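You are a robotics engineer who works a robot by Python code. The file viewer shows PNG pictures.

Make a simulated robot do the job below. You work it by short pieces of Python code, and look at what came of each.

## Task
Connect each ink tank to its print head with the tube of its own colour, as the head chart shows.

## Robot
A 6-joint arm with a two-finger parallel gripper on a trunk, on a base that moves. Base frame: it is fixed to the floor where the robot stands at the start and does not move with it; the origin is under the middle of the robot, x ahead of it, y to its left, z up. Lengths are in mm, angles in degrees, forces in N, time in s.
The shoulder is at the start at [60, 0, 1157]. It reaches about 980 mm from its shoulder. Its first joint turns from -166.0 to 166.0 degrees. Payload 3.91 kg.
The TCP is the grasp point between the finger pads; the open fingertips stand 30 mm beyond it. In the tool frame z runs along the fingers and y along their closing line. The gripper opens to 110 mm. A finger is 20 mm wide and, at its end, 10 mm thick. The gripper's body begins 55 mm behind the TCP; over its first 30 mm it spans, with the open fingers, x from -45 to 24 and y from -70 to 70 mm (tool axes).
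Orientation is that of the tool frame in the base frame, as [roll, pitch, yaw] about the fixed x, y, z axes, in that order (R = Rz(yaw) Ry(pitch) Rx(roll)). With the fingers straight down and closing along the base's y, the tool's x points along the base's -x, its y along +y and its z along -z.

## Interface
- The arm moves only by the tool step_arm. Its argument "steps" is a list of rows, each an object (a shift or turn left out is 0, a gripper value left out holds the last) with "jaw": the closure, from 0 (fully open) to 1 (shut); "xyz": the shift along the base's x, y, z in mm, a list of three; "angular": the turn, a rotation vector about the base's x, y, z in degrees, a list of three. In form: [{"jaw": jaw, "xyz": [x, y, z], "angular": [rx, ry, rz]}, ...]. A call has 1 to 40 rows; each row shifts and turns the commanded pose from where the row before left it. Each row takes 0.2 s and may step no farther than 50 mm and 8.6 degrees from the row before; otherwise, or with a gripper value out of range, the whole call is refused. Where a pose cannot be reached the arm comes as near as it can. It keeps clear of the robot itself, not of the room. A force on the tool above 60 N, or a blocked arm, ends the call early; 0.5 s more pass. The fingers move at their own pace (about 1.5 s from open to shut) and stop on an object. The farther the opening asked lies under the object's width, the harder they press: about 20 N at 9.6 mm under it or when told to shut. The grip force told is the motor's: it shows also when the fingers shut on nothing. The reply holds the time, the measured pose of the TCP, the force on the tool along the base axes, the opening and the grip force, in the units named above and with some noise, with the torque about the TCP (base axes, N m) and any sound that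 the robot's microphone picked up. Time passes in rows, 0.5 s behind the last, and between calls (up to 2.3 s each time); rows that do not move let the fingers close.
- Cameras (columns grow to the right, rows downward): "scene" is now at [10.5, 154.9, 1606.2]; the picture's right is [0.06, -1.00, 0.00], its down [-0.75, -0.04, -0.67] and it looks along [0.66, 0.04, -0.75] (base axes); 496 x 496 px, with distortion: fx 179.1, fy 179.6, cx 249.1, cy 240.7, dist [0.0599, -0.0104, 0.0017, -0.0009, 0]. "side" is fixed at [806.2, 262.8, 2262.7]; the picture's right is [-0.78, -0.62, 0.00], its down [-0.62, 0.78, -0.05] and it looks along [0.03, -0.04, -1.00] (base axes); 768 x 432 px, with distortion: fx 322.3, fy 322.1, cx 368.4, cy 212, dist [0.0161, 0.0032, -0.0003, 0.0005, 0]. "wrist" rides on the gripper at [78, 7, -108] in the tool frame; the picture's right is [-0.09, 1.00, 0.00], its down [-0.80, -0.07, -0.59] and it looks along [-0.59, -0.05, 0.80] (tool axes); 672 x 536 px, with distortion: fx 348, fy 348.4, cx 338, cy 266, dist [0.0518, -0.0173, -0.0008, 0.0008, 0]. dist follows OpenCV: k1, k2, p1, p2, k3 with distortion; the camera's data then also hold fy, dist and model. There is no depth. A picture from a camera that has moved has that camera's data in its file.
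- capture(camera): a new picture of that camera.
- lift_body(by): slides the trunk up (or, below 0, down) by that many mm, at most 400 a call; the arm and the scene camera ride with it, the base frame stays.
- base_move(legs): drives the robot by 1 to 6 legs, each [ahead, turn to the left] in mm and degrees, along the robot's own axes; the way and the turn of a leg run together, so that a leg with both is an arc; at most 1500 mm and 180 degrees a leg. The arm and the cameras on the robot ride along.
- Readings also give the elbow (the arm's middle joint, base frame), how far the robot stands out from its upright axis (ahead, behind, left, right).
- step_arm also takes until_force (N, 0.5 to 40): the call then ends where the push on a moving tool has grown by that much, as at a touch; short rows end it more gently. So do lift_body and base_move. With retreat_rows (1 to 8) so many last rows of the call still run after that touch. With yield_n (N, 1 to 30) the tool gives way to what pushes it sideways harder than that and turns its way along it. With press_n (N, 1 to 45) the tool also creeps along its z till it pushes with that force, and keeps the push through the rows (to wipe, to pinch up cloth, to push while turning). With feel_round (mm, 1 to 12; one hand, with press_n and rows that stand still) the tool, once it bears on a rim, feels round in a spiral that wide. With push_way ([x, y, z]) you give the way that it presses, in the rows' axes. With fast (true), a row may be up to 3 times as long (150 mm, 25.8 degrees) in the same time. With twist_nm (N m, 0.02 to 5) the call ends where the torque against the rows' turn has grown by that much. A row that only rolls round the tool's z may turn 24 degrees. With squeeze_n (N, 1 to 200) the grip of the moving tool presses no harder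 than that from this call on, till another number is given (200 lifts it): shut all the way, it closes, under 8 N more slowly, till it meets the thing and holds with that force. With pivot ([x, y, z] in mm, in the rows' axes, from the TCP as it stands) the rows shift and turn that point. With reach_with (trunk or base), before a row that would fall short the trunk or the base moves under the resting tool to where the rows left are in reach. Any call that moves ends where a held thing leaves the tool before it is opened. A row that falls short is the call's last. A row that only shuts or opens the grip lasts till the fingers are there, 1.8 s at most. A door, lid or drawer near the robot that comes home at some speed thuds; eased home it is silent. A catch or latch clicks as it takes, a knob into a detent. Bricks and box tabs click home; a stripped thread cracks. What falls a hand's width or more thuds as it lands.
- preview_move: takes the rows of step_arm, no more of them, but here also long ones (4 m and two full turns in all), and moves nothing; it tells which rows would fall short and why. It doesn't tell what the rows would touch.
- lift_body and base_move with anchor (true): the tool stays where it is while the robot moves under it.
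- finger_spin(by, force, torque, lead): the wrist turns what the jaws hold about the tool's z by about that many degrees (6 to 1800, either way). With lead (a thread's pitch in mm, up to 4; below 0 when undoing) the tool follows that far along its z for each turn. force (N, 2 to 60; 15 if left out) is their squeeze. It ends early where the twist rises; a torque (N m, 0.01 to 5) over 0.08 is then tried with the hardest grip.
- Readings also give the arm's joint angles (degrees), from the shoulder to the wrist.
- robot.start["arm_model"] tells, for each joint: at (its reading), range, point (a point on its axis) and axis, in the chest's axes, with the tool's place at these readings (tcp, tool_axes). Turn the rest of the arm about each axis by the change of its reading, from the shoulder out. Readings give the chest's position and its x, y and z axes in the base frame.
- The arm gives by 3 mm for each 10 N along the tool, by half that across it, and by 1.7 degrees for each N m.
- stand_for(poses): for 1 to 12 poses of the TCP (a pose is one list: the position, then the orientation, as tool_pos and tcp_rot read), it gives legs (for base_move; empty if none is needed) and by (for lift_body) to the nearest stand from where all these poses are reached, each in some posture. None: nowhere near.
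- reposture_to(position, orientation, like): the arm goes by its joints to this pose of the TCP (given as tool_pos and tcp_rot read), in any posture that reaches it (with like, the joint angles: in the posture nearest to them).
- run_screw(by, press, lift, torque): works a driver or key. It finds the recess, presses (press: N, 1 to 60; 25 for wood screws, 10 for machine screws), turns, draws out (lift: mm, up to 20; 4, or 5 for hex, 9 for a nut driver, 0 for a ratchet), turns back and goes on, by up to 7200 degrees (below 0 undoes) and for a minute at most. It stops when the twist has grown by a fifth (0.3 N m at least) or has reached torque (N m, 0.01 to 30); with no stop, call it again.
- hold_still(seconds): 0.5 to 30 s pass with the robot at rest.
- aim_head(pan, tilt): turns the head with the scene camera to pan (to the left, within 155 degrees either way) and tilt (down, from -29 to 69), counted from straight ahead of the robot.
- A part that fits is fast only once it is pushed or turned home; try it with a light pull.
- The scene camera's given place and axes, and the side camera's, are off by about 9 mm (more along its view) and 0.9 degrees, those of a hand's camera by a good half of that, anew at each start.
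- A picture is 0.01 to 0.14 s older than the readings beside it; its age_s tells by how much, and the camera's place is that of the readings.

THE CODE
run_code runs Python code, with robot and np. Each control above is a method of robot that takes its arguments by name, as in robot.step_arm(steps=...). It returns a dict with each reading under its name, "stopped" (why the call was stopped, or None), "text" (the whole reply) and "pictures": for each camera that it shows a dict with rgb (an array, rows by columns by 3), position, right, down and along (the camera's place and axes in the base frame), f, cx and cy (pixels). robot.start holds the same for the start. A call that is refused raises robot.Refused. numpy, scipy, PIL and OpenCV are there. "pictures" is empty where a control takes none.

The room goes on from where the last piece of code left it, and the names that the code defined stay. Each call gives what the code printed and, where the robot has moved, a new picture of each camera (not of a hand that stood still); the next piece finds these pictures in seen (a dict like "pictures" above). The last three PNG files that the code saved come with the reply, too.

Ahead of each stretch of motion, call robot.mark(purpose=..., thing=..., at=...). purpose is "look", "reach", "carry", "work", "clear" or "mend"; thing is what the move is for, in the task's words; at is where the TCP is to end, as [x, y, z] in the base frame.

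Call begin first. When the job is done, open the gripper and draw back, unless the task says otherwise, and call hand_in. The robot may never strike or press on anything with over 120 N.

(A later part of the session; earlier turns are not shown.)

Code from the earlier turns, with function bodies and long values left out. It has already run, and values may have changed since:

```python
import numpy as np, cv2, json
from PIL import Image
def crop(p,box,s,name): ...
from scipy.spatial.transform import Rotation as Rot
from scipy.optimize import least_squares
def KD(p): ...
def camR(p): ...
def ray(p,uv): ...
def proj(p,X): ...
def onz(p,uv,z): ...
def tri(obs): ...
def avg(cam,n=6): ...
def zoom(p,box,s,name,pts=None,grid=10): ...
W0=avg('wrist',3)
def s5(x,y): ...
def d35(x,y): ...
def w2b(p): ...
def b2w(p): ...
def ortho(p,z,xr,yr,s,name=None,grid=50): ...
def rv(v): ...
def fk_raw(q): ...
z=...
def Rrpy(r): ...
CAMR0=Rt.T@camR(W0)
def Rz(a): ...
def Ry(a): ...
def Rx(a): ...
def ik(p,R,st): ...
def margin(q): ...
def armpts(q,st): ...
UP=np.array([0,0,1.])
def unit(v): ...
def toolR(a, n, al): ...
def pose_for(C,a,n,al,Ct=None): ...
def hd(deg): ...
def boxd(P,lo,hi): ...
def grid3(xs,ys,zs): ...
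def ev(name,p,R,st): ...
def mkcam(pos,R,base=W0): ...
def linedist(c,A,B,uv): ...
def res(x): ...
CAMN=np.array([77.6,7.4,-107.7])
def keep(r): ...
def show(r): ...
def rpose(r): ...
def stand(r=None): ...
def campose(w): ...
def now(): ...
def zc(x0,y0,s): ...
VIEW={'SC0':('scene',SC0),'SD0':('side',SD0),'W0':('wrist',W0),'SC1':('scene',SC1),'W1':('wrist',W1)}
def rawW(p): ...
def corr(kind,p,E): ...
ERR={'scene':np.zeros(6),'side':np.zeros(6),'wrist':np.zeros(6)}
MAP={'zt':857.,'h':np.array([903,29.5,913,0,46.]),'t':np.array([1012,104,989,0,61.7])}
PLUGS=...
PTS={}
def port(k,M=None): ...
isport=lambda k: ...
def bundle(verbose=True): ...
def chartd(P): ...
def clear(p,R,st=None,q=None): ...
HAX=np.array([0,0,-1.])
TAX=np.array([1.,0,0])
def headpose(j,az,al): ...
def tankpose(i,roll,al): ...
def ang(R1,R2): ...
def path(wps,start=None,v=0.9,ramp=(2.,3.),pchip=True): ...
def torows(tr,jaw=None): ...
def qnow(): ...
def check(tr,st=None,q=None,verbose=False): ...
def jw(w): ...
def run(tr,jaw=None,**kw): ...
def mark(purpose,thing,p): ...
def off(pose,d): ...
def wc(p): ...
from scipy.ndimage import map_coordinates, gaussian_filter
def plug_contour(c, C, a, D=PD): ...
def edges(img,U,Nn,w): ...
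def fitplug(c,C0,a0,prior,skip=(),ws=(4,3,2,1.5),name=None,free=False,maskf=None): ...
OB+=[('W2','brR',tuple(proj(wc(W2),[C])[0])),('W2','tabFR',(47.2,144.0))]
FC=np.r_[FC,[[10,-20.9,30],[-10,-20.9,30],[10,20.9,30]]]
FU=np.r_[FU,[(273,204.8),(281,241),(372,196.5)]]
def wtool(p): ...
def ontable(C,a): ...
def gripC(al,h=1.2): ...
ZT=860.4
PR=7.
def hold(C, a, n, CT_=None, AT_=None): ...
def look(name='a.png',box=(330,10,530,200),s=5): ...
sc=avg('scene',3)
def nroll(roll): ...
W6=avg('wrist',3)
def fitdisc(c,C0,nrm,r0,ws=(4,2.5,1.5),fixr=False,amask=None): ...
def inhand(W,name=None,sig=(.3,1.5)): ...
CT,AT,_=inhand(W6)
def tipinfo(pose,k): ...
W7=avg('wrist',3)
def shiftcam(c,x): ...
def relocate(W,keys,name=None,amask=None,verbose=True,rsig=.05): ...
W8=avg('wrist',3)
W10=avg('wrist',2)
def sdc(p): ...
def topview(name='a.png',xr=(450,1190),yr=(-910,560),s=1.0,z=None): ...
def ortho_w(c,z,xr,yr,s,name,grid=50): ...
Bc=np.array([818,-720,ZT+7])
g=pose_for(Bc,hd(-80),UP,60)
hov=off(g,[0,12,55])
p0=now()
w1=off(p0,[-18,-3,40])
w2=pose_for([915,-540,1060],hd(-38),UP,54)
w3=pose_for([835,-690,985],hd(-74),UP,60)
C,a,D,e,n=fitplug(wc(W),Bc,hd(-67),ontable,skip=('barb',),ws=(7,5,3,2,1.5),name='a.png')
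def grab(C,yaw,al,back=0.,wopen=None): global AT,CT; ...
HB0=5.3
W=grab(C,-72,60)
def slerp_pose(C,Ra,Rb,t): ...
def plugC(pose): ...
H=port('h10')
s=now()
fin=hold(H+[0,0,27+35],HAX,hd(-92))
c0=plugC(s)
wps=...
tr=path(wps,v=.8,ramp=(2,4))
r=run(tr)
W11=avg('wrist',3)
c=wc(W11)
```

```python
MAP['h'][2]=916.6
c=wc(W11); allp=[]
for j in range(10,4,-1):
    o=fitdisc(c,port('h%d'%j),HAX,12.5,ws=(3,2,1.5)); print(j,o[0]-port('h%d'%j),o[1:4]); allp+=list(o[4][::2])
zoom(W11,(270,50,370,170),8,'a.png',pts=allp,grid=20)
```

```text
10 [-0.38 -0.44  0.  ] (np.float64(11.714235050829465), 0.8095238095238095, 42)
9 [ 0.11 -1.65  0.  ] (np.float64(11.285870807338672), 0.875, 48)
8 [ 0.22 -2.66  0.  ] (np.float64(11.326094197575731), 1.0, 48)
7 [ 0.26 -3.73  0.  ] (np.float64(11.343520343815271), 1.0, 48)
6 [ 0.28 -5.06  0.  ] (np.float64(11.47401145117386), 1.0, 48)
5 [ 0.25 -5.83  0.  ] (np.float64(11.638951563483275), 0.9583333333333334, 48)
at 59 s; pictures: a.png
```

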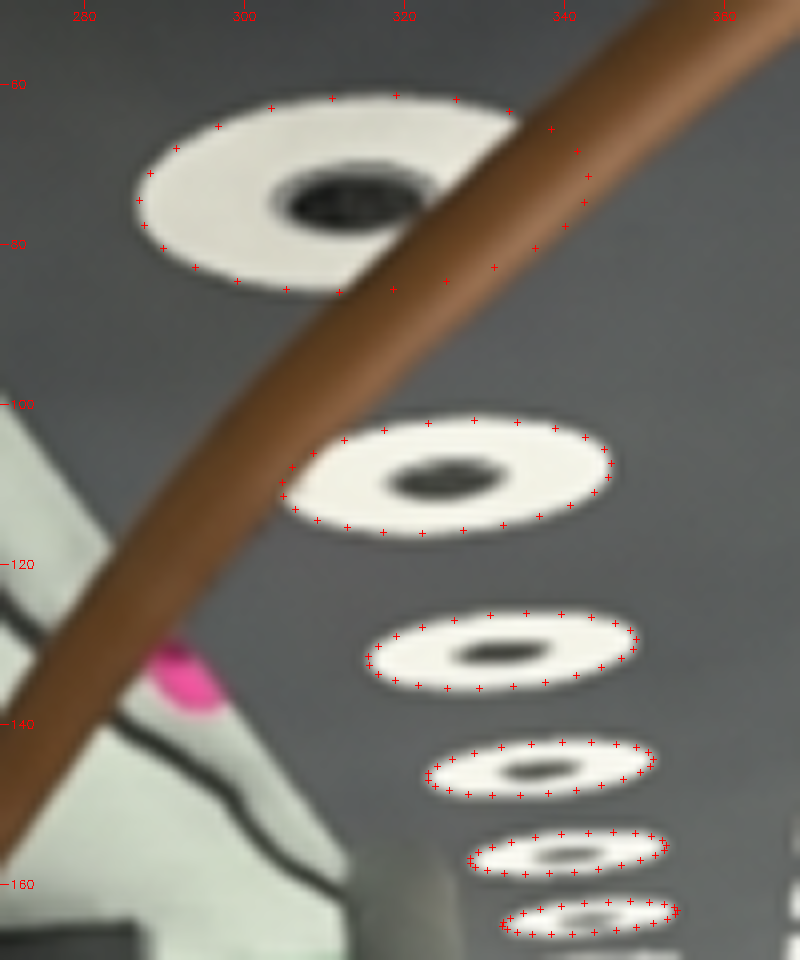

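```python
RD={'t':11.3,'h':11.5}; BIAS={'t':0.,'h':0.}
def ring(k,r,n=36):
    t=np.radians(np.arange(0,360,360/n)); e=(np.array([0,1.,0]),np.array([0,0,1.])) if k[0]=='t' else (np.array([1.,0,0]),np.array([0,1.,0]))
    return port(k)+r*(np.outer(np.cos(t),e[0])+np.outer(np.sin(t),e[1]))
HANDMASK=None
def reloc(W,keys,x0=None,tsig=2.,rsig=.12,free=False,name=None,ws=(5,3,2,1.2),verbose=True,box=None):
    c=wc(W); img=W['rgb'].astype(float); x=np.zeros(8); gray=img.mean(2)
    if x0 is not None: x[:3]=x0
    kind=keys[0][0]
    for w in ws:
        cc=shiftcam(c,x); D=[]
        for k in keys:
            U=proj(cc,ring(k,RD[k[0]]+x[6])); 
            if not np.isfinite(U).all() or ((port(k)-cc['position'])@cc['along'])<40: continue
            T=np.roll(U,-1,0)-np.roll(U,1,0); Nn=np.c_[T[:,1],-T[:,0]]; Nn/=np.linalg.norm(Nn,axis=1,keepdims=True)
            if ((U-U.mean(0))*Nn).sum()<0: Nn=-Nn
            minor=np.linalg.norm(U-U.mean(0),axis=1).min()
            if minor<2.2: continue
            ww=min(w,max(1.2,minor*.6))
            d,g=edges(img,U,Nn,ww); Tg=U+Nn*d[:,None]
            ins=np.stack([map_coordinates(img[...,j],(Tg-Nn*1.3).T[::-1],order=1) for j in range(3)],1); out=np.stack([map_coordinates(img[...,j],(Tg+Nn*1.5).T[::-1],order=1) for j in range(3)],1)
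            sat=lambda v:np.ptp(v,axis=1)<22+.06*v.mean(1)
            pol=(ins.mean(1)-out.mean(1))*(1 if k[0]=='h' else -1)>18
            ok=(g>8)&pol&sat(ins)&sat(out)&(U[:,0]>4)&(U[:,0]<667)&(U[:,1]>4)&(U[:,1]<330-U[:,0]*.05)
            if ok.sum()>=6: D.append((k,Tg,Nn,ok))
        def res(x,rep=False):
            cc=shiftcam(c,x); r=[x[:3]/tsig,x[3:6]/rsig,[x[6]/(.5 if free else .03),x[7]/(.3 if free else .03)]]
            for k,Tg,Nn,ok in D:
                e=(((proj(cc,ring(k,RD[k[0]]+x[6]))-Tg)*Nn).sum(1)+BIAS[k[0]]+x[7])[ok]/.3
                r.append(np.sign(e)*np.sqrt(2*np.log1p(e*e/2)))
                if rep: print('%s:%d/%d'%(k,(np.abs(e)<1.5).sum(),ok.sum()),end=' ')
            return np.concatenate(r)
        s=least_squares(res,x); x=s.x
    cc=shiftcam(c,x); cov=np.linalg.inv(s.jac.T@s.jac)
    if verbose: res(x,True); print('\n   shift',x,'sd',np.sqrt(np.diag(cov))[:3])
    wt=wtool(W); R=camR(cc)@camR(wt).T; p=cc['position']-R@wt['position']
    if name:
        pts=np.concatenate([proj(cc,ring(k,RD[k[0]],12)) for k,_,_,_ in D]); zoom(W,box or (220,20,440,290),3,name,pts=pts,grid=20)
    return (p,R),cc
MAP['h'][2]=916.
HK=['h%d'%j for j in range(1,11)]; TK=['t%d'%j for j in range(1,11)]
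CT,AT,_=inhand(W11)
for free in (True,False):
    pose,cc=reloc(W11,HK,free=free,tsig=4); print(tipinfo(pose,'h10'))
for Wx in (W6,W7,W10):
    pose,cc=reloc(Wx,['t7','t8','t10'],free=True)
pose,cc=reloc(W11,TK[:8],tsig=4,name='a.png',box=(120,200,300,300))
```

```text
h6:36/36 h7:36/36 h8:36/36 h9:29/29 h10:22/22 
   shift [-0.25 -2.07  0.35  0.06  0.04  0.05 -0.23  0.24] sd [0.21 0.74 0.47]
(array([ 0.22, -3.21, 32.65]), np.float64(0.9026456811725271))
h6:36/36 h7:36/36 h8:36/36 h9:29/29 h10:22/22 
   shift [-0.27 -2.99  0.94 -0.01  0.05  0.06  0.01  0.06] sd [0.21 0.52 0.35]
(array([ 0.17, -4.16, 33.03]), np.float64(0.975418384659312))
t7:28/28 t8:36/36 t10:36/36 
   shift [-0.28 -0.51  0.16 -0.   -0.01 -0.02  0.08 -0.13] sd [0.29 0.25 0.19]
t7:20/20 t8:36/36 t10:36/36 
   shift [ 0.5   1.13 -0.91  0.02  0.01  0.06  0.07 -0.12] sd [0.28 0.23 0.14]
t7:20/20 t8:36/36 t10:36/36 
   shift [ 1.96  0.05 -0.7   0.03 -0.05 -0.12  0.01 -0.01] sd [0.29 0.24 0.12]
t4:20/21 t5:36/36 t6:36/36 t7:20/20 t8:28/29 
   shift [-0.02 -2.55 -2.99 -0.03  0.02  0.06 -0.03 -0.06] sd [0.63 0.57 0.28]
at 59 s; pictures: a.png
```

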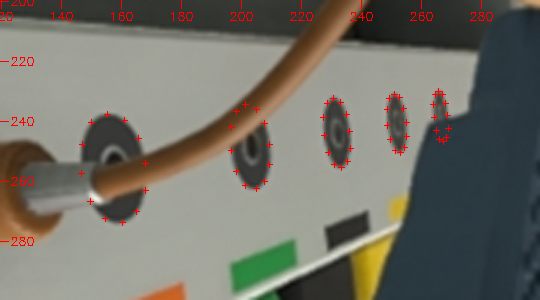

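```python
OB=[o for o in OB if not(o[0]=='W6' and isport(o[1]))]
def addports(vn,W,keys,use,**kw):
    VIEW[vn]=('wrist',W); pose,cc=reloc(W,keys,verbose=False,tsig=4,**kw)
    for k in use: OB.append((vn,k,tuple(proj(cc,[port(k)])[0])))
RD={'t':11.3,'h':11.3}; BIAS={'t':-.05,'h':.22}
addports('W6',W6,TK[6:],TK[6:]); addports('W7',W7,TK[6:],TK[6:]); addports('W10',W10,['t7','t8','t10'],['t7','t8','t10']); addports('W8',W8,['t7','t8','t10'],['t7','t8','t10'])
addports('W11',W11,HK,HK[5:]); addports('W11',W11,TK[:8],TK[3:8])
VOFF={}
def bundle(verbose=True):
    names=sorted({k for v,k,uv in OB if not isport(k)})
    byv={v:[(k,uv) for vv,k,uv in OB if vv==v] for v in VIEW}; byv={v:l for v,l in byv.items() if l}
    vs=[v for v in byv if VIEW[v][0]!='side']; n3=29+3*len(names)
    x0=np.r_[ERR['scene'],ERR['side'],ERR['wrist'],MAP['zt'],MAP['h'],MAP['t'],np.ravel([PTS[k] for k in names]),np.ravel([VOFF.get(v,np.zeros(6)) for v in vs])]
    def un(x): return {'scene':x[:6],'side':x[6:12],'wrist':x[12:18]},{'zt':x[18],'h':x[19:24],'t':x[24:29]},dict(zip(names,x[29:n3].reshape(-1,3))),dict(zip(vs,x[n3:].reshape(-1,6)))
    def res(x,rep=False):
        E,M,Q,O=un(x); r=[]
        for v,l in byv.items():
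            c=corr(*VIEW[v],E)
            if v in O: c=shiftcam(c,O[v]); r.append(O[v]/[.9,.9,.7,.08,.08,.08])
            e=proj(c,[port(k,M) if isport(k) else Q[k] for k,_ in l])-np.array([uv for _,uv in l])
            sg=np.array([.12 if (isport(k) and VIEW[v][0]=='wrist') else {'scene':.3,'side':.2,'wrist':.4}[VIEW[v][0]] for k,_ in l])
            r.append((e/sg[:,None]).ravel())
            if rep: print(v,'rms %.2f'%np.sqrt((e**2).mean()),O.get(v,''))
        c=mkcam(CAMN+CAMR0@E['wrist'][:3],CAMR0@rv(E['wrist'][3:]))
        e=proj(c,FC*[1.09,1,1])-FU; r.append(e.mean(0)/.4); r.append((e-e.mean(0)).ravel()/3)
        r.append([(Q[k][2]-M['zt']-PR)/.3 for k in names if k in PLUGS]+[(Q[k][2]-M['zt'])/.5 for k in names if k.startswith('tab')])
        for k,a,b in(('scene',7,.7),('side',7,.7),('wrist',4,.4)): r.append(E[k]/[a,a,a*1.3,b,b,b])
        r.append([(M['zt']-861)/.8,(M['t'][4]-62)/.05,(M['h'][4]-46)/.05,(M['t'][3]-M['h'][3])/.03])
        return np.concatenate(r)
    s=least_squares(res,x0,loss='soft_l1',x_scale='jac',max_nfev=25); E,M,Q,O=un(s.x)
    ERR.update(E);MAP.update(M);PTS.update(Q);VOFF.update(O)
    if verbose: res(s.x,True); print(ERR,MAP,sep='\n')
camold=wtool(W0)
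bundle(); camnew=wtool(W0); print(camold['position'],camnew['position'])
def remap(C,a): # in-hand estimate from the old to the new camera calibration
    M=camR(camnew)@camR(camold).T; return camnew['position']+M@(C-camold['position']),M@a
CT,AT=remap(CT,AT); nt=np.array([AT[2],0,-AT[0]]); print(CT,AT,'height over corner',(CT-[-10,0,30])@nt)
# first plug, seated in tank 9
C1,A1=remap(np.array([-3.1,.1,29.4]),np.array([.71,0,.704])); pose,cc=reloc(W10,['t7','t8','t10'])
print('first plug: tip-port',pose[0]+pose[1]@(C1+27*A1)-port('t9'),'h',(C1-[-10,0,30])@[A1[2],0,-A1[0]])
pose,cc=reloc(W11,HK); print(tipinfo(pose,'h10'))
```

```text
SC0 rms 0.25 [-0.34  0.21  0.04  0.01  0.   -0.  ]
SD0 rms 0.12 
W0 rms 0.10 [-0.03  0.06 -0.02 -0.01  0.02  0.03]
SC1 rms 0.24 [ 0.45 -0.12 -0.07 -0.   -0.01  0.  ]
W1 rms 0.11 [-0.28  0.17 -0.16  0.    0.02  0.01]
W2 rms 0.06 [ 0.29  0.04  0.07  0.   -0.01  0.02]
W3 rms 0.03 [-0.45 -0.1  -0.   -0.    0.01 -0.  ]
W6 rms 0.02 [-0.38 -0.55  0.73  0.    0.   -0.01]
W7 rms 0.01 [ 0.31  1.08 -0.35  0.02 -0.    0.07]
W10 rms 0.01 [ 1.9  -0.03 -0.09  0.03 -0.02 -0.11]
W8 rms 0.01 [-0.39  0.11  0.34 -0.01  0.    0.03]
W11 rms 0.02 [-0.09 -1.48 -1.08 -0.01  0.21  0.04]
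{'scene': array([ 3.63, -0.2 ,  7.7 ,  0.36, -0.39,  0.37]), 'side': array([-7.31,  2.29,  4.73,  0.02, -0.15, -0.15]), 'wrist': array([ 4.6 ,  0.12,  1.63, -0.37,  0.32,  0.05])}
{'zt': np.float64(860.0586297375548), 'h': array([911.97,  31.53, 913.86,   0.01,  45.99]), 't': array([1024.16,  103.87,  988.31,    0.  ,   61.99])}
[  75.68   11.9  -105.92] [  76.13   11.89 -106.46]
[ 1.73 -0.   29.82] [0.87 0.   0.49] height over corner 5.860372290240851
t7:20/20 t8:36/36 t10:36/36 
   shift [ 1.74 -0.05 -0.15  0.04 -0.08 -0.11  0.01  0.01] sd [0.24 0.23 0.1 ]
first plug: tip-port [14.12  0.1   1.08] h 5.994622886575138
h6:36/36 h7:36/36 h8:36/36 h9:29/29 h10:22/22 
   shift [-0.22 -0.98 -1.54  0.05  0.03  0.05 -0.    0.  ] sd [0.2  0.5  0.33]
(array([ 0.22, -3.39, 32.72]), np.float64(0.9225196947341038))
at 59 s; pictures: none, as the robot has not moved
```

```python
HB0=4.9
CT=CT+nt*(HB0-(CT-[-10,0,30])@nt)
pose,cc=reloc(W11,HK); d,e=tipinfo(pose,'h10'); print(d)
s=now(); tr=path([off(s,-d+[0,0,6])],start=s,v=.25,ramp=(1.5,2)); r=run(tr)
W12=avg('wrist',3); print(inhand(W12))
pose,cc=reloc(W12,HK,name='a.png',box=(260,110,400,230)); print(tipinfo(pose,'h10'))
pose2,cc=reloc(W12,TK[:8]); print(tipinfo(pose2,'h10'))
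zoom(W12,(260,110,400,230),8,'a.png',grid=20)
```

```text
h6:36/36 h7:36/36 h8:36/36 h9:29/29 h10:22/22 
   shift [-0.22 -0.98 -1.54  0.05  0.03  0.05 -0.    0.  ] sd [0.2  0.5  0.33]
[ 0.25 -2.43 32.71]
t 60.5 tcpW [ 907.95 -406.19  965.4 ] F [-0.67  0.47 -0.3 ] T [ 0.02 -0.04  0.05] w 13.4 gf 19.3 q [-5, 63, 72, 73, 64, -129] stop: None
    joints allow a turn about the tool's z of: [300.0, -40.0]
   miss [-1.38  1.02  0.24] 0.12 deg
(array([ 1.08,  0.14, 30.61]), array([ 0.86, -0.02,  0.52]), 0.19)
h8:21/21 h9:17/17 h10:36/36 
   shift [ 0.09 -1.53 -1.32 -0.04  0.03  0.15 -0.    0.01] sd [0.24 0.66 0.28]
(array([-1.25,  0.48,  6.22]), np.float64(0.9613264514671744))
t5:26/27 t6:14/14 t7:24/24 t8:29/30 
   shift [-0.45 -2.18 -1.85 -0.07  0.01  0.02 -0.02 -0.04] sd [0.72 0.59 0.35]
(array([-1.44, -0.22,  5.64]), np.float64(0.9822381624810493))
at 61 s; pictures: scene, wrist, side, a.png
```

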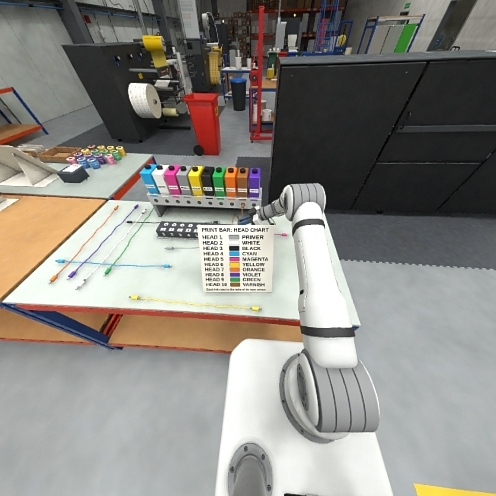

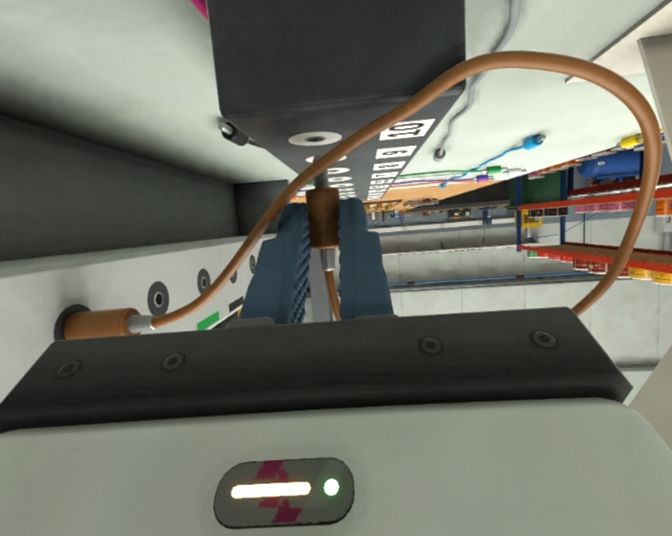

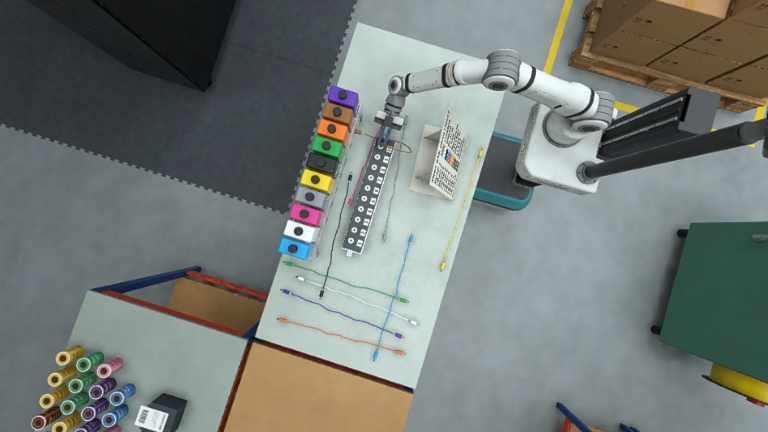

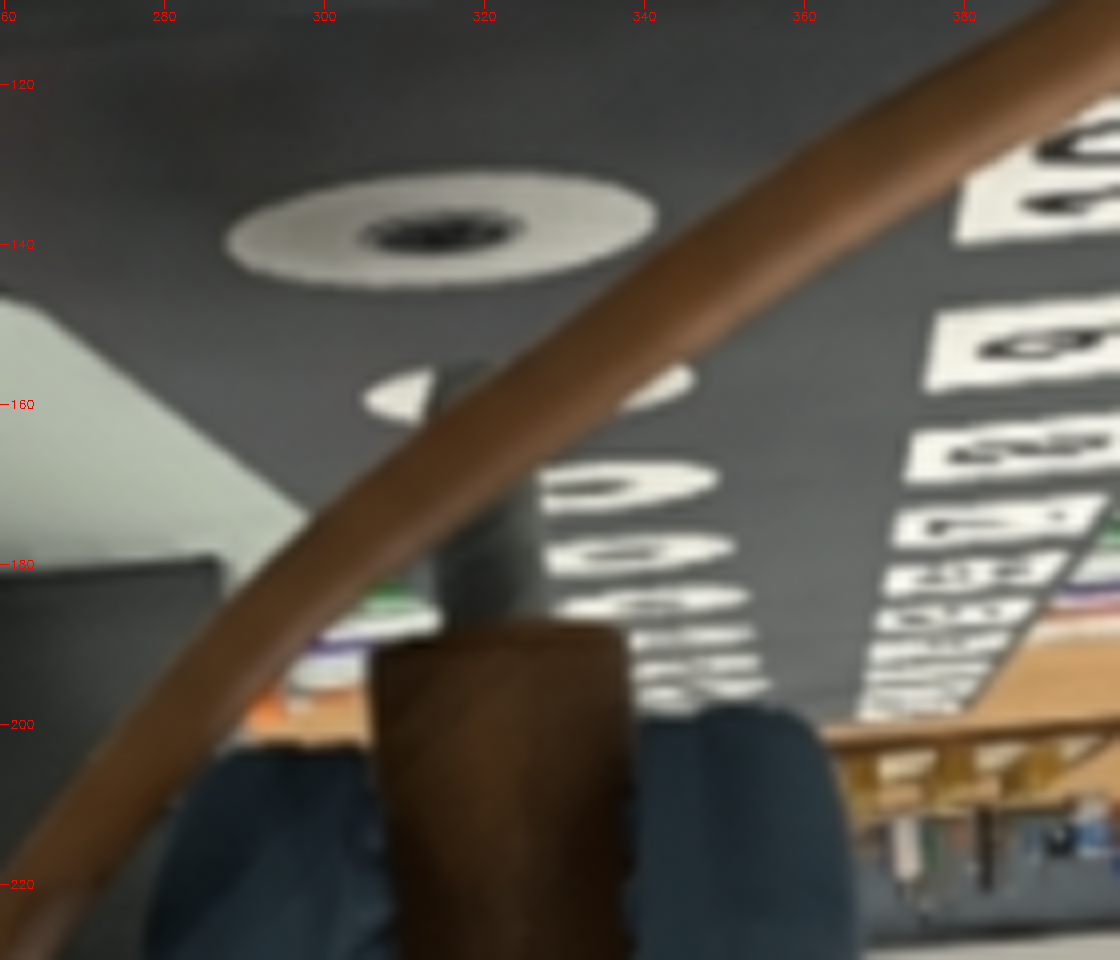

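```python
def push(d,k,thing,F=18):
    ax=TAX if k[0]=='t' else HAX; gap=-d@ax; lat=-(d-ax*(d@ax)); s=now()
    mark('work',thing,s[0]+lat+ax*(gap+14.2))
    n0=max(1,int(round((gap-3)/4.5))); a0=max(gap-3,0)
    rows=[{'xyz':w2b(lat/n0+ax*a0/n0).tolist()} for i in range(n0)]
    rows+=[{'xyz':w2b(ax*3).tolist()}]*3+[{'xyz':w2b(ax*2.5).tolist()}]*11
    rows+=[{'xyz':w2b(-ax*2.5).tolist()},{},{}]
    r=keep(robot.step_arm(steps=rows,until_force=F,retreat_rows=3)); show(r)
    return r
r=push(np.array([-1.3,0.2,6.0]),'h10','varnish tube into head 10')
W13=avg('wrist',3); pose2,cc=reloc(W13,TK[:8]); print(tipinfo(pose2,'h10'))
zoom(W13,(260,130,400,270),6,'a.png',grid=20)
```

```text
t 64.3 tcpW [ 909.73 -406.56  943.6 ] F [-0.6  -0.73 -2.3 ] T [-0.01  0.01  0.04] w 13.5 gf 20.5 q [-4, 66, 71, 73, 64, -131] stop: None
    mean force: [-0.57, -0.43, -1.13]
    joints allow a turn about the tool's z of: [300.0, -40.0]
    a touch in row 13; it went on from row 16
    heard: snap
t5:6/11 t6:16/16 t7:27/27 t8:12/12 
   shift [ 1.06 -2.74 -1.95  0.02  0.03  0.08 -0.01 -0.01] sd [0.83 0.74 0.44]
(array([  0.28,  -0.43, -15.37]), np.float64(0.6250433236983186))
at 64 s; pictures: scene, wrist, side, a.png
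```

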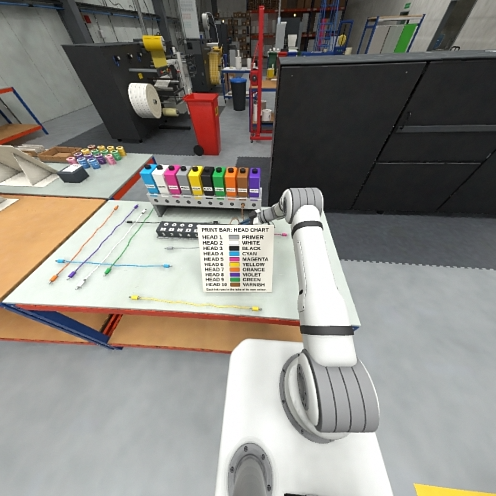

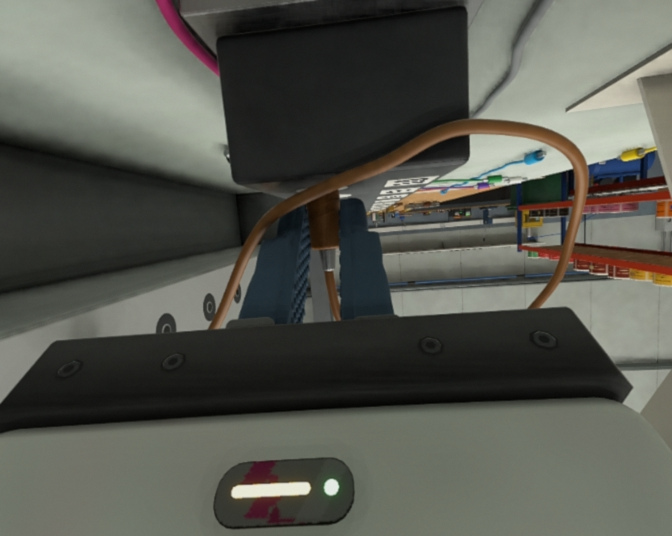

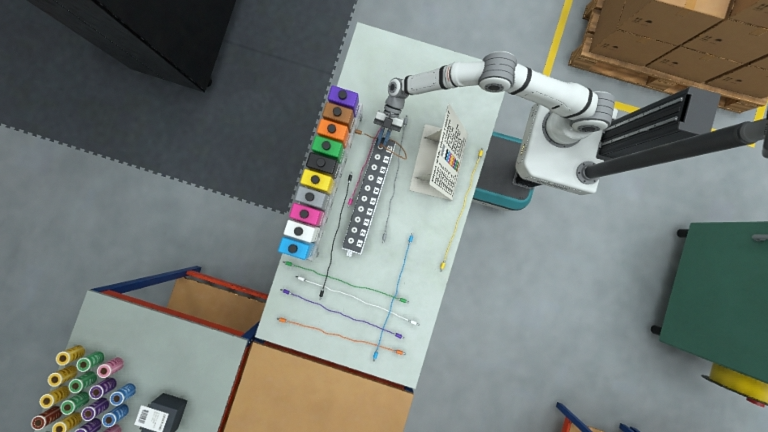

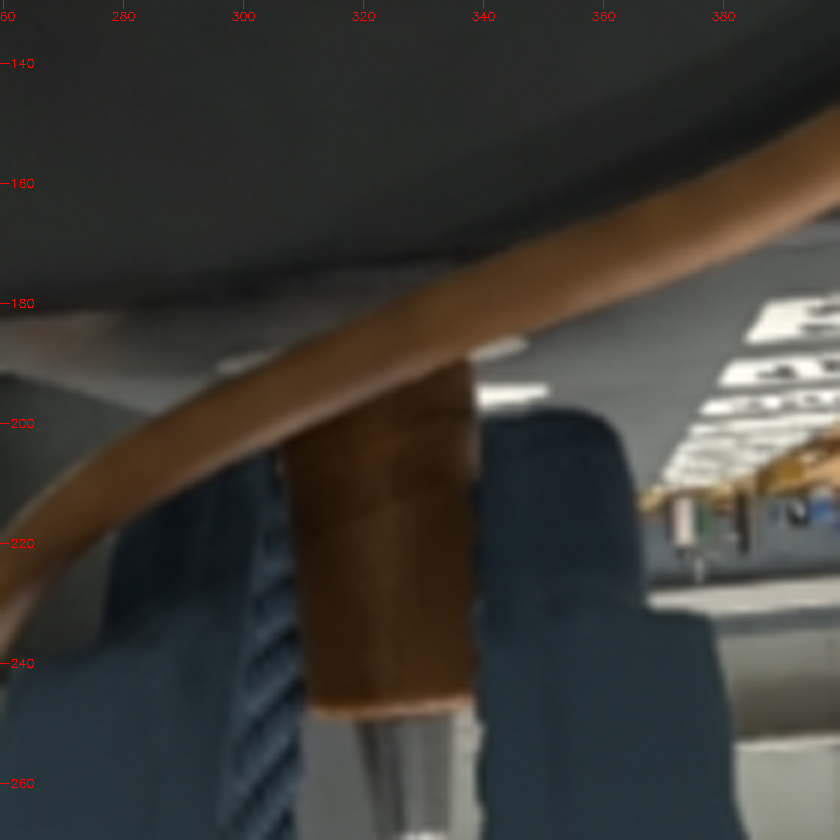

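```python
def release(k,thing,w=34):
    ax=TAX if k[0]=='t' else HAX; s=now()
    mark('clear',thing,s[0]-s[1][:,2]*40)
    return keep(robot.step_arm(steps=[{'xyz':w2b(ax*1.0).tolist(),'jaw':jw(w)},{}]))
Mc=np.array([922.5,-638.5,ZT+7]); st=stand()
for al in (52,55,58):
    for yaw in (-78,-86,-94):
        p,R=pose_for(Mc,hd(yaw),UP,al); q=ik(p,R,st)[0]; print(al,yaw,q.round(),clear(p,R,st,q))
g=pose_for(Mc,hd(-85),UP,56); hov=off(g,[0,5,45])
s=now(); z=s[1][:,2]
def mixR(Ra,Rb,t): return rv(np.degrees(Rot.from_matrix(Rb@Ra.T).as_rotvec())*t)@Ra
wps=[(s[0]-z*40+[0,0,5],s[1]),(np.array([912,-520,1000.]),mixR(s[1],g[1],.3)),(np.array([918,-600,985.]),mixR(s[1],g[1],.8)),hov]
tr=path(wps,start=s,v=.9); q=check(tr)
release('h10','varnish tube')
tr=path(wps,v=.9); mark('reach','magenta tube',g[0]); r=run(tr,jaw=jw(40))
W=avg('wrist',2); C,a,D,e,n=fitplug(wc(W),Mc,hd(-94),ontable,skip=('barb',),ws=(7,5,3,2,1.5)); print(C,a,e,n)
look('b.png',(300,60,480,220),5); sc=avg('scene',3); zoom(sc,(200,160,340,260),7,'a.png',grid=20)
```

```text
Traceback (most recent call last):
  File "code38", line 9, in <module>
    p,R=pose_for(Mc,hd(yaw),UP,al); q=ik(p,R,st)[0]; print(al,yaw,q.round(),clear(p,R,st,q))
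                                      ~~^^^^^^^^
  File "code8", line 24, in ik
    M=(Rz(-q1)@Ry(q2+q4)).T@Rr
               ~~^^^^^^^
  File "code8", line 13, in Ry
    def Ry(a): return rv([0,a,0])
                      ~~^^^^^^^^^
  File "code6", line 6, in rv
    def rv(v): return Rot.from_rotvec(np.radians(v)).as_matrix()
                                      ~~~~~~~~~~^^^
ValueError: setting an array element with a sequence. The requested array has an inhomogeneous shape after 1 dimensions. The detected shape was (3,) + inhomogeneous part.
at 64 s; pictures: none, as the robot has not moved
```

```python
def ik(p,R,st,L1=np.hypot(400,37.8),L2=np.hypot(370,37.75),A1=np.degrees(np.arctan2(37.8,400)),A2=-np.degrees(np.arctan2(37.75,370))):
    Rc=Rz(st[2]); pc=(np.array(p)-[st[0],st[1],st[3]])@Rc; Rr=Rc.T@R
    w=pc-205*Rr[:,2]-[60,0,0]
    q1=-np.degrees(np.arctan2(w[1],w[0])); r=np.hypot(w[0],w[1]); D=np.linalg.norm(w)
    c=(D*D-L1*L1-L2*L2)/(2*L1*L2)
    if abs(c)>1: return []
    b=np.degrees(np.arccos(c)); th=np.degrees(np.arctan2(r,w[2]))-np.degrees(np.arctan2(L2*np.sin(np.radians(b)),L1+L2*c))
    q2=th-A1; q4=b+A1-A2
    M=(Rz(-q1)@Ry(q2+q4)).T@Rr
    q6=np.degrees(np.arccos(np.clip(M[2,2],-1,1))); q5=np.degrees(np.arctan2(M[1,2],M[0,2])); q7=np.degrees(np.arctan2(M[2,1],-M[2,0]))
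    wr=lambda a:(a+180)%360-180
    return [np.array([q1,q2,q4,q5,q6,q7]),np.array([q1,q2,q4,wr(q5+180),-q6,wr(q7+180)])]
st=stand()
for al in (52,55,58):
    for yaw in (-78,-86,-94):
        p,R=pose_for(Mc,hd(yaw),UP,al); q=ik(p,R,st)[0]; print(al,yaw,q.round(),clear(p,R,st,q))
g=pose_for(Mc,hd(-85),UP,57); hov=off(g,[0,5,45])
s=now(); z=s[1][:,2]
def mixR(Ra,Rb,t): return rv(np.degrees(Rot.from_matrix(Rb@Ra.T).as_rotvec())*t)@Ra
wps=[(s[0]-z*40+[0,0,5],s[1]),(np.array([912,-520,1000.]),mixR(s[1],g[1],.3)),(np.array([918,-600,985.]),mixR(s[1],g[1],.8)),hov]
tr=path(wps,start=s,v=.9); q=check(tr)
release('h10','varnish tube')
tr=path(wps,v=.9); mark('reach','magenta tube',g[0]); r=run(tr,jaw=jw(40))
W=avg('wrist',2); C,a,D,e,n=fitplug(wc(W),Mc,hd(-94),ontable,skip=('barb',),ws=(7,5,3,2,1.5)); print(C,a,e,n)
look('b.png',(300,60,480,220),5); sc=avg('scene',3); zoom(sc,(200,160,340,260),7,'a.png',grid=20)
```

```text
52 -78 [-12.  65.  70. -48.  56. -57.] (13, 'fore-chart')
52 -86 [-12.  68.  64. -43.  63. -56.] (13, 'fore-chart')
52 -94 [-12.  71.  57. -39.  70. -54.] (9, 'fore-chart')
55 -78 [-11.  64.  71. -45.  55. -60.] (18, 'fore-chart')
55 -86 [-11.  67.  65. -41.  61. -58.] (18, 'fore-chart')
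55 -94 [-11.  70.  59. -37.  67. -55.] (15, 'fore-chart')
58 -78 [-10.  64.  71. -41.  53. -63.] (22, 'fore-chart')
58 -86 [-10.  66.  66. -38.  59. -60.] (22, 'fore-chart')
58 -94 [-10.  69.  60. -34.  65. -56.] (20, 'fore-chart')
rows 16 clear (33, 'fing-bar', 0) joint margin 41 max dq 9 min|q6| 55 q end [-11.  62.  67. -38.  62. -61.]
t 68.5 tcpW [ 920.06 -617.84  937.4 ] F [ 0.41 -0.05 -0.1 ] T [ 0.01 -0.01  0.03] w 40.5 gf 0.0 q [-11, 62, 68, -38, 62, -61] stop: None
    joints allow a turn about the tool's z of: [230.0, -110.0]
   miss [ 0.29  1.32 -0.07] 0.24 deg
[ 921.38 -635.79  867.4 ] [-0.05 -1.   -0.  ] 0.11 51
at 69 s; pictures: scene, wrist, side, b.png, a.png
```

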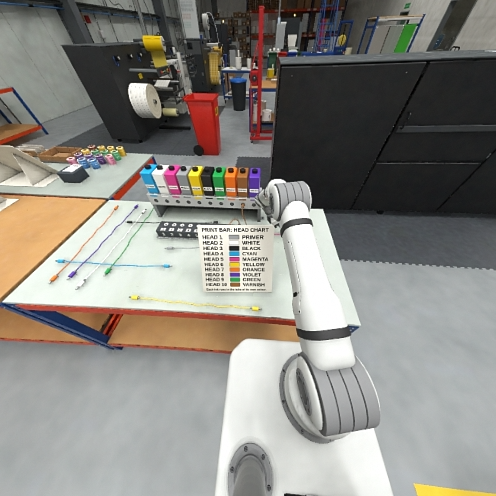

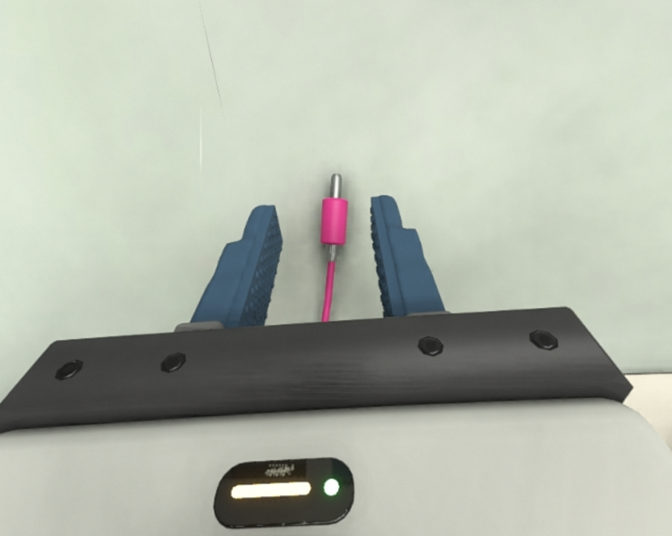

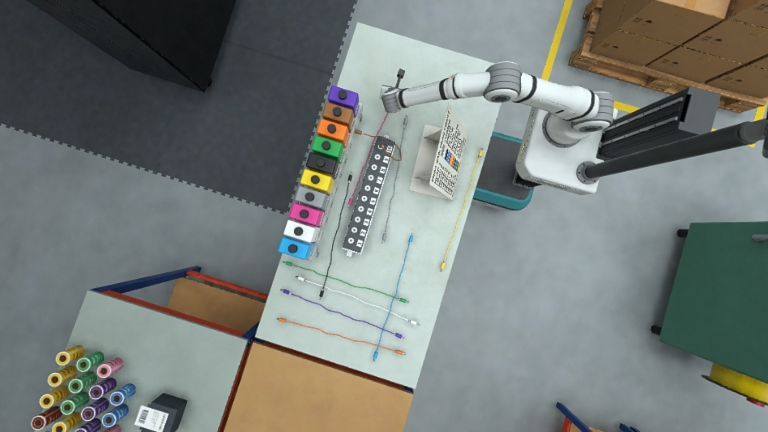

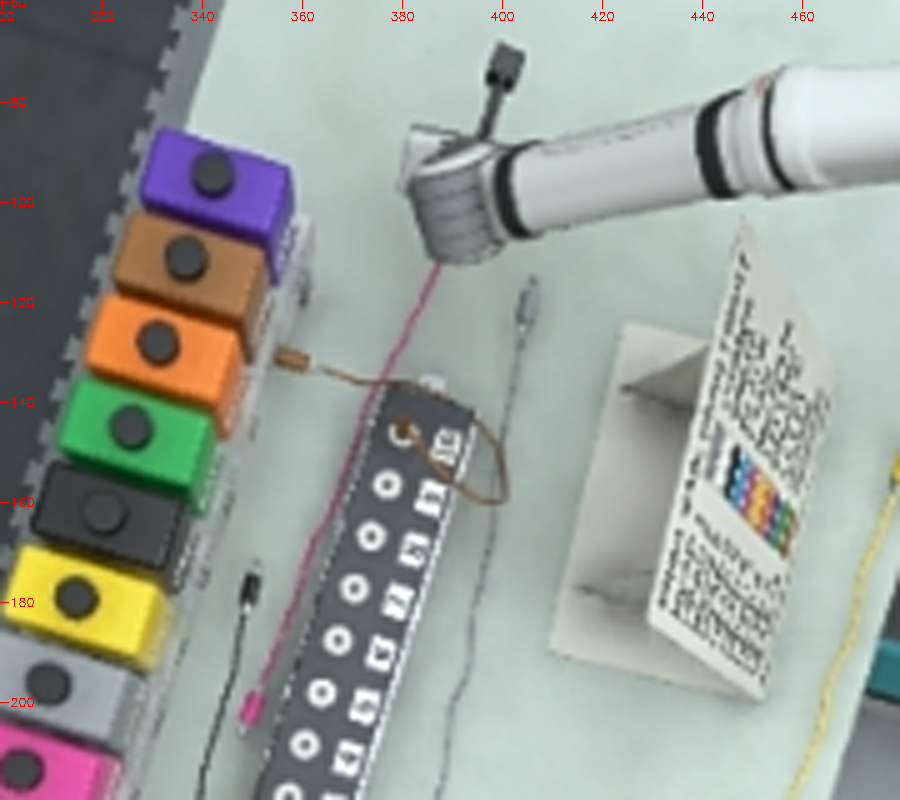

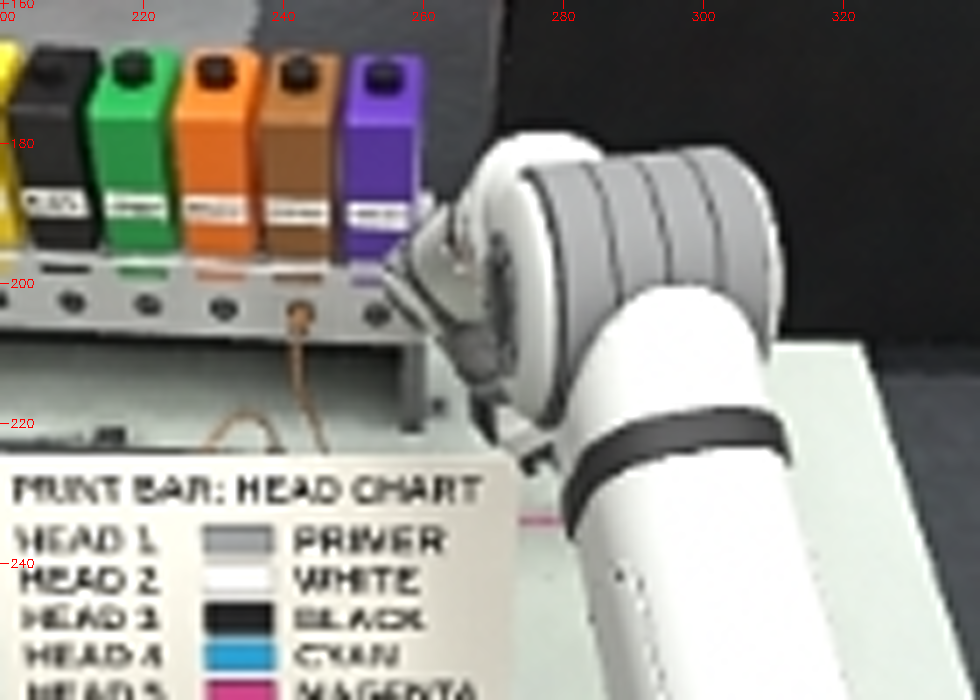

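```python
W=grab(C,-88,57)
```

```text
t 73.3 tcpW [ 919.14 -622.74  892.1 ] F [-0.18 -0.47  1.4 ] T [ 0.01  0.02 -0.03] w 13.6 gf 20.2 q [-10, 67, 64, -38, 61, -58] stop: None
    joints allow a turn about the tool's z of: [230.0, -110.0]
    a touch in row 16; it went on from row 18
corner z 860.3 CT [-2.65  0.11 28.95] AT [ 0.84 -0.01  0.55] e 0.11 24 front gap 1.1
at 73 s; pictures: scene, wrist, side, a.png
```

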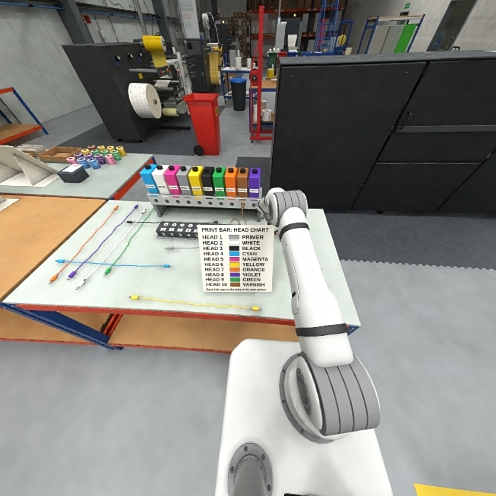

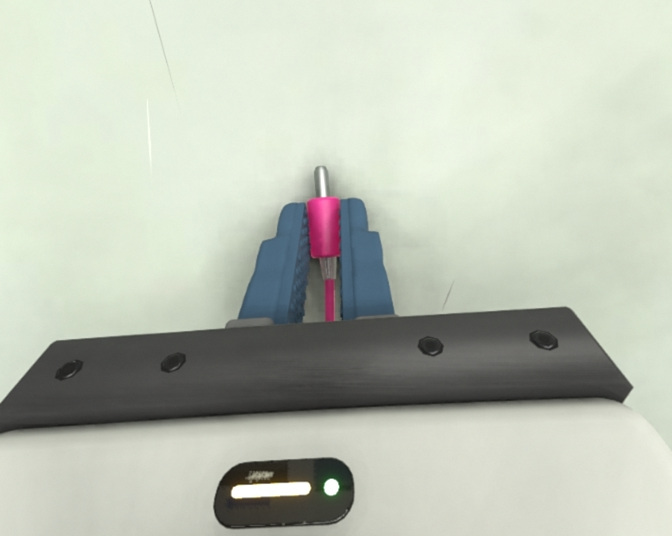

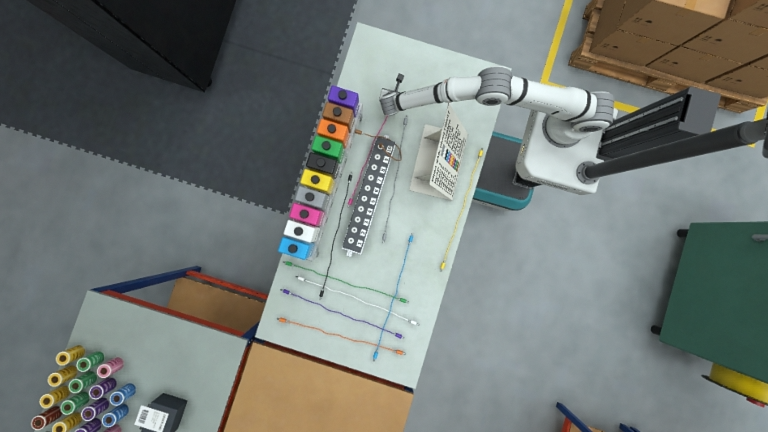

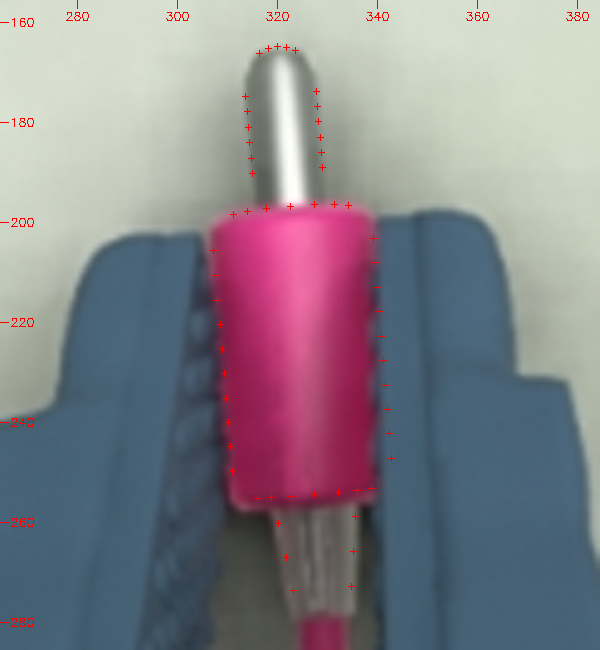

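```python
CT=CT+np.array([AT[2],0,-AT[0]])*.4
wps=[hold([912,-690,905],hd(-90),UP),hold([820,-835,985],hd(-105),UP),hold([690,-870,1190],hd(-105),UP),hold([635,-825,1340],hd(-92),UP),hold([625,-815,1440],hd(-88),UP)]
tr=path(wps,v=.75,ramp=(3,9)); check(tr)
mark('carry','magenta tube to its tank',tankpose(3,20,57)[0])
r=run(tr)
ims=[robot.capture(camera='side')['pictures']['side']['rgb'][20:220,330:530] for i in range(4)]
Image.fromarray(np.hstack(ims)).resize((1600,400)).save('a.png')
```

```text
rows 27 clear (22, 'fore-chart', 0) joint margin 24 max dq 5 min|q6| 59 q end [   7.   -3.   87.  -33.   91. -100.]
t 79.1 tcpW [ 622.53 -800.59 1465.6 ] F [-0.44  0.81 -0.1 ] T [ 0.01 -0.01 -0.02] w 13.6 gf 20.4 q [7, -4, 87, -33, 91, -100] stop: None
    joints allow a turn about the tool's z of: [270.0, -70.0]
   miss [-2.14  1.46  1.73] 0.38 deg
at 81 s; pictures: scene, wrist, side, a.png
```

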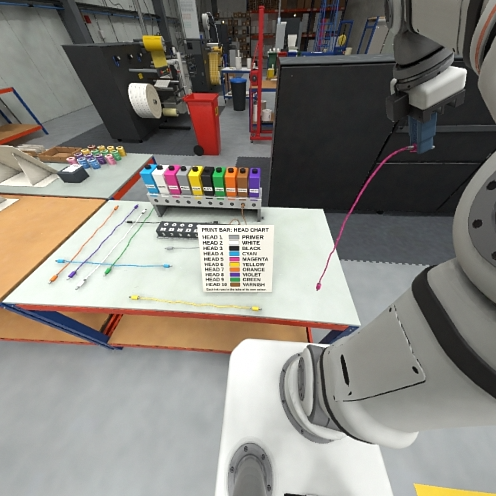

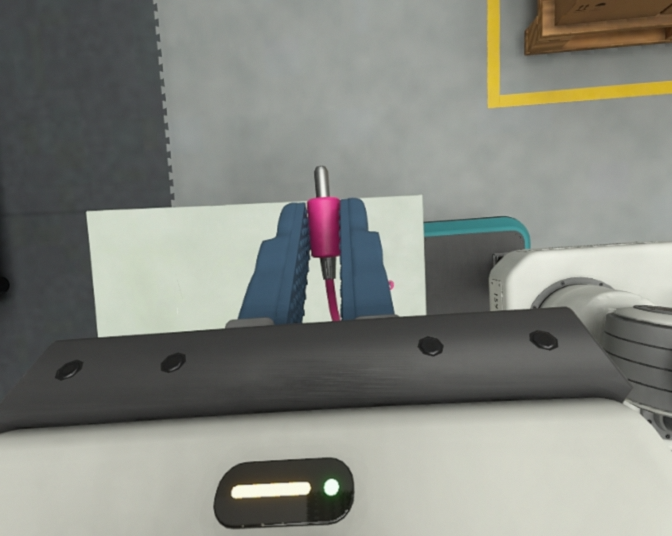

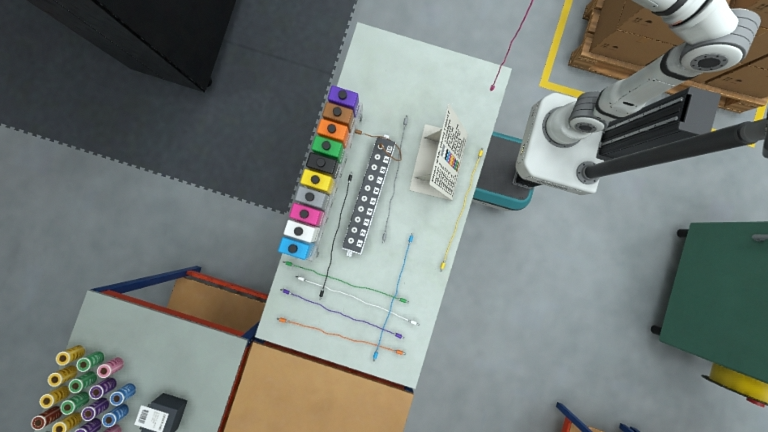

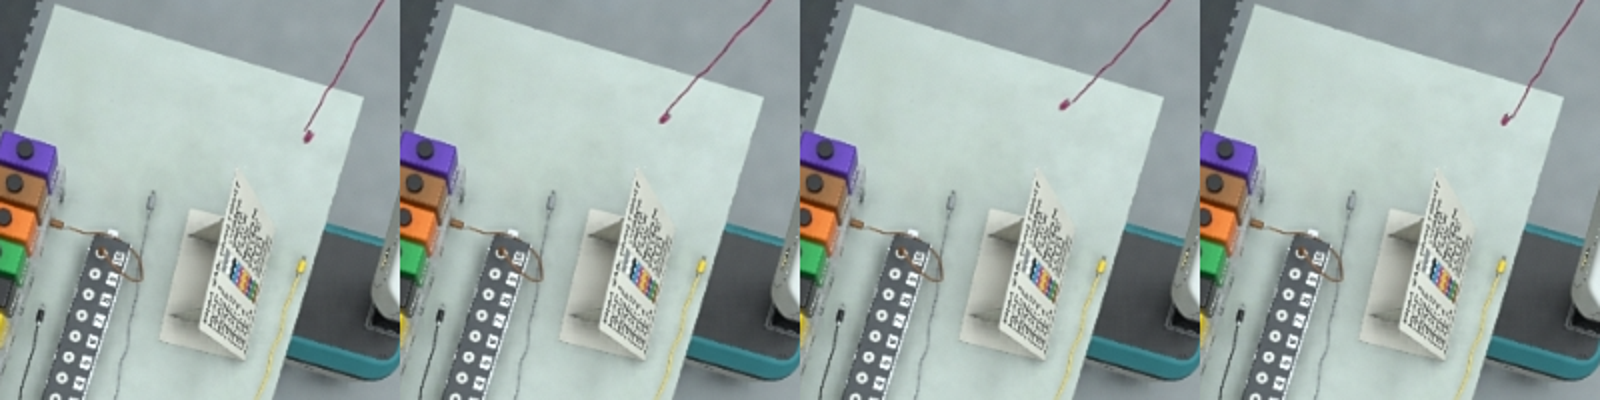

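```python
r=keep(robot.base_move(legs=[[-35,0],[-195,-90.9],[-640,0],[195,90],[22,0]])); show(r); print(stand())
```

```text
t 96.8 tcpW [ 594.4  -152.93 1465.8 ] F [ 0.95 -0.58  0.5 ] T [-0.02  0.01 -0.04] w 13.6 gf 19.9 q [7, -4, 87, -33, 91, -100] stop: None
(np.float64(153.25783890450353), np.float64(-17.54892630109467), 3.299999999999997, np.float64(1155.8))
at 97 s; pictures: scene, wrist, side
```

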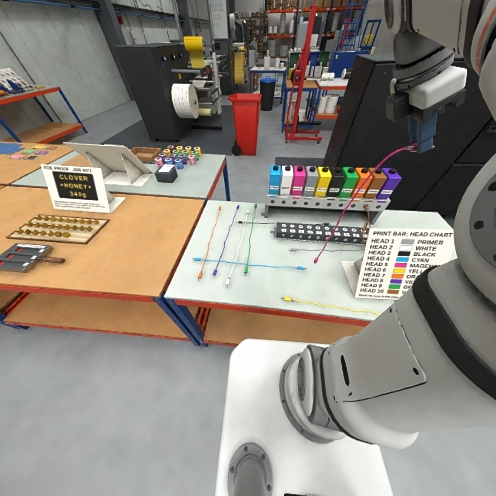

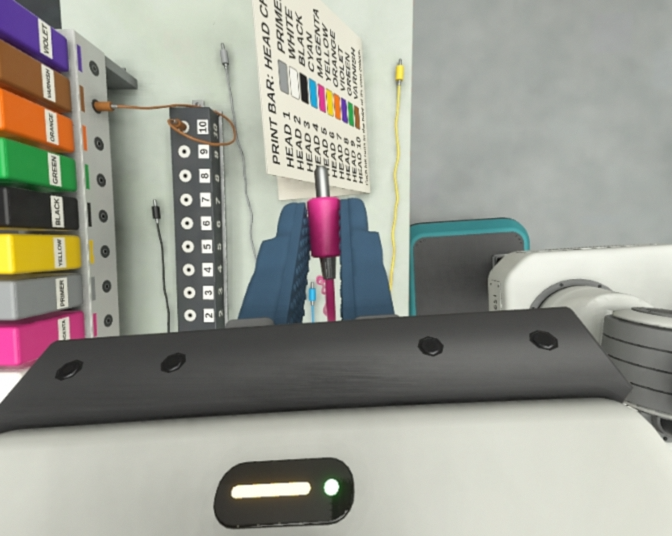

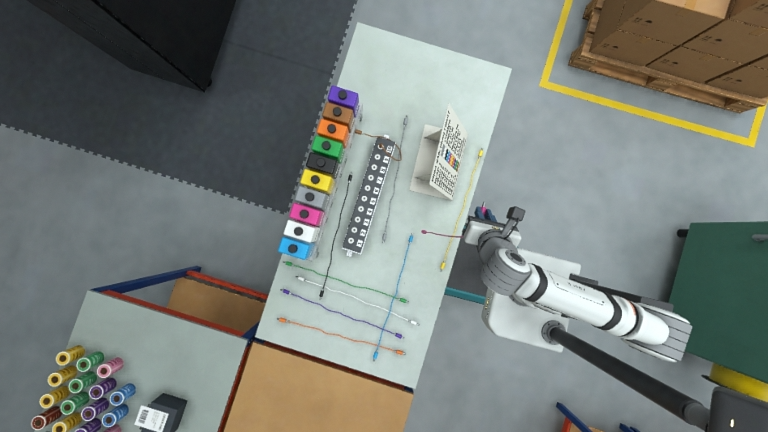

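```python
r=keep(robot.base_move(legs=[[29,-3]])); show(r); print(stand())
s=now(); c0=plugC(s); print(c0)
T=port('t3'); RL=20
pre=hold(T+[-27-28,0,1],TAX,nroll(RL))
wps=[hold([c0[0]+15,c0[1]+5,1330],hd(-75),UP),hold([730,-120,1230],hd(-50),UP),hold([860,-60,1100],hd(-20),nroll(10)),hold([935,-25,1015],hd(-4),nroll(18)),pre]
tr=path(wps,v=.7,ramp=(4,4)); check(tr); print(robot.preview_move(steps=torows(tr))['text'])
print(clear(*hold(T-[12.3,0,0],TAX,nroll(RL))))
```

```text
t 101.0 tcpW [ 615.88 -170.87 1465.5 ] F [-0.39  0.37  0.6 ] T [-0.06  0.02 -0.04] w 13.6 gf 20.3 q [7, -4, 87, -33, 91, -100] stop: None
(np.float64(177.9947793256689), np.float64(-14.553299722277572), 0.5999999999999979, np.float64(1157.5))
[ 616.33 -183.29 1441.93]
rows 22 clear (37, 'cam-rack', 21) joint margin 25 max dq 7 min|q6| 23 q end [  -5.   47.   87.  -59.   23. -130.]
every row is in reach
(-5, 'cam-rack')
at 102 s; pictures: scene, wrist, side
```

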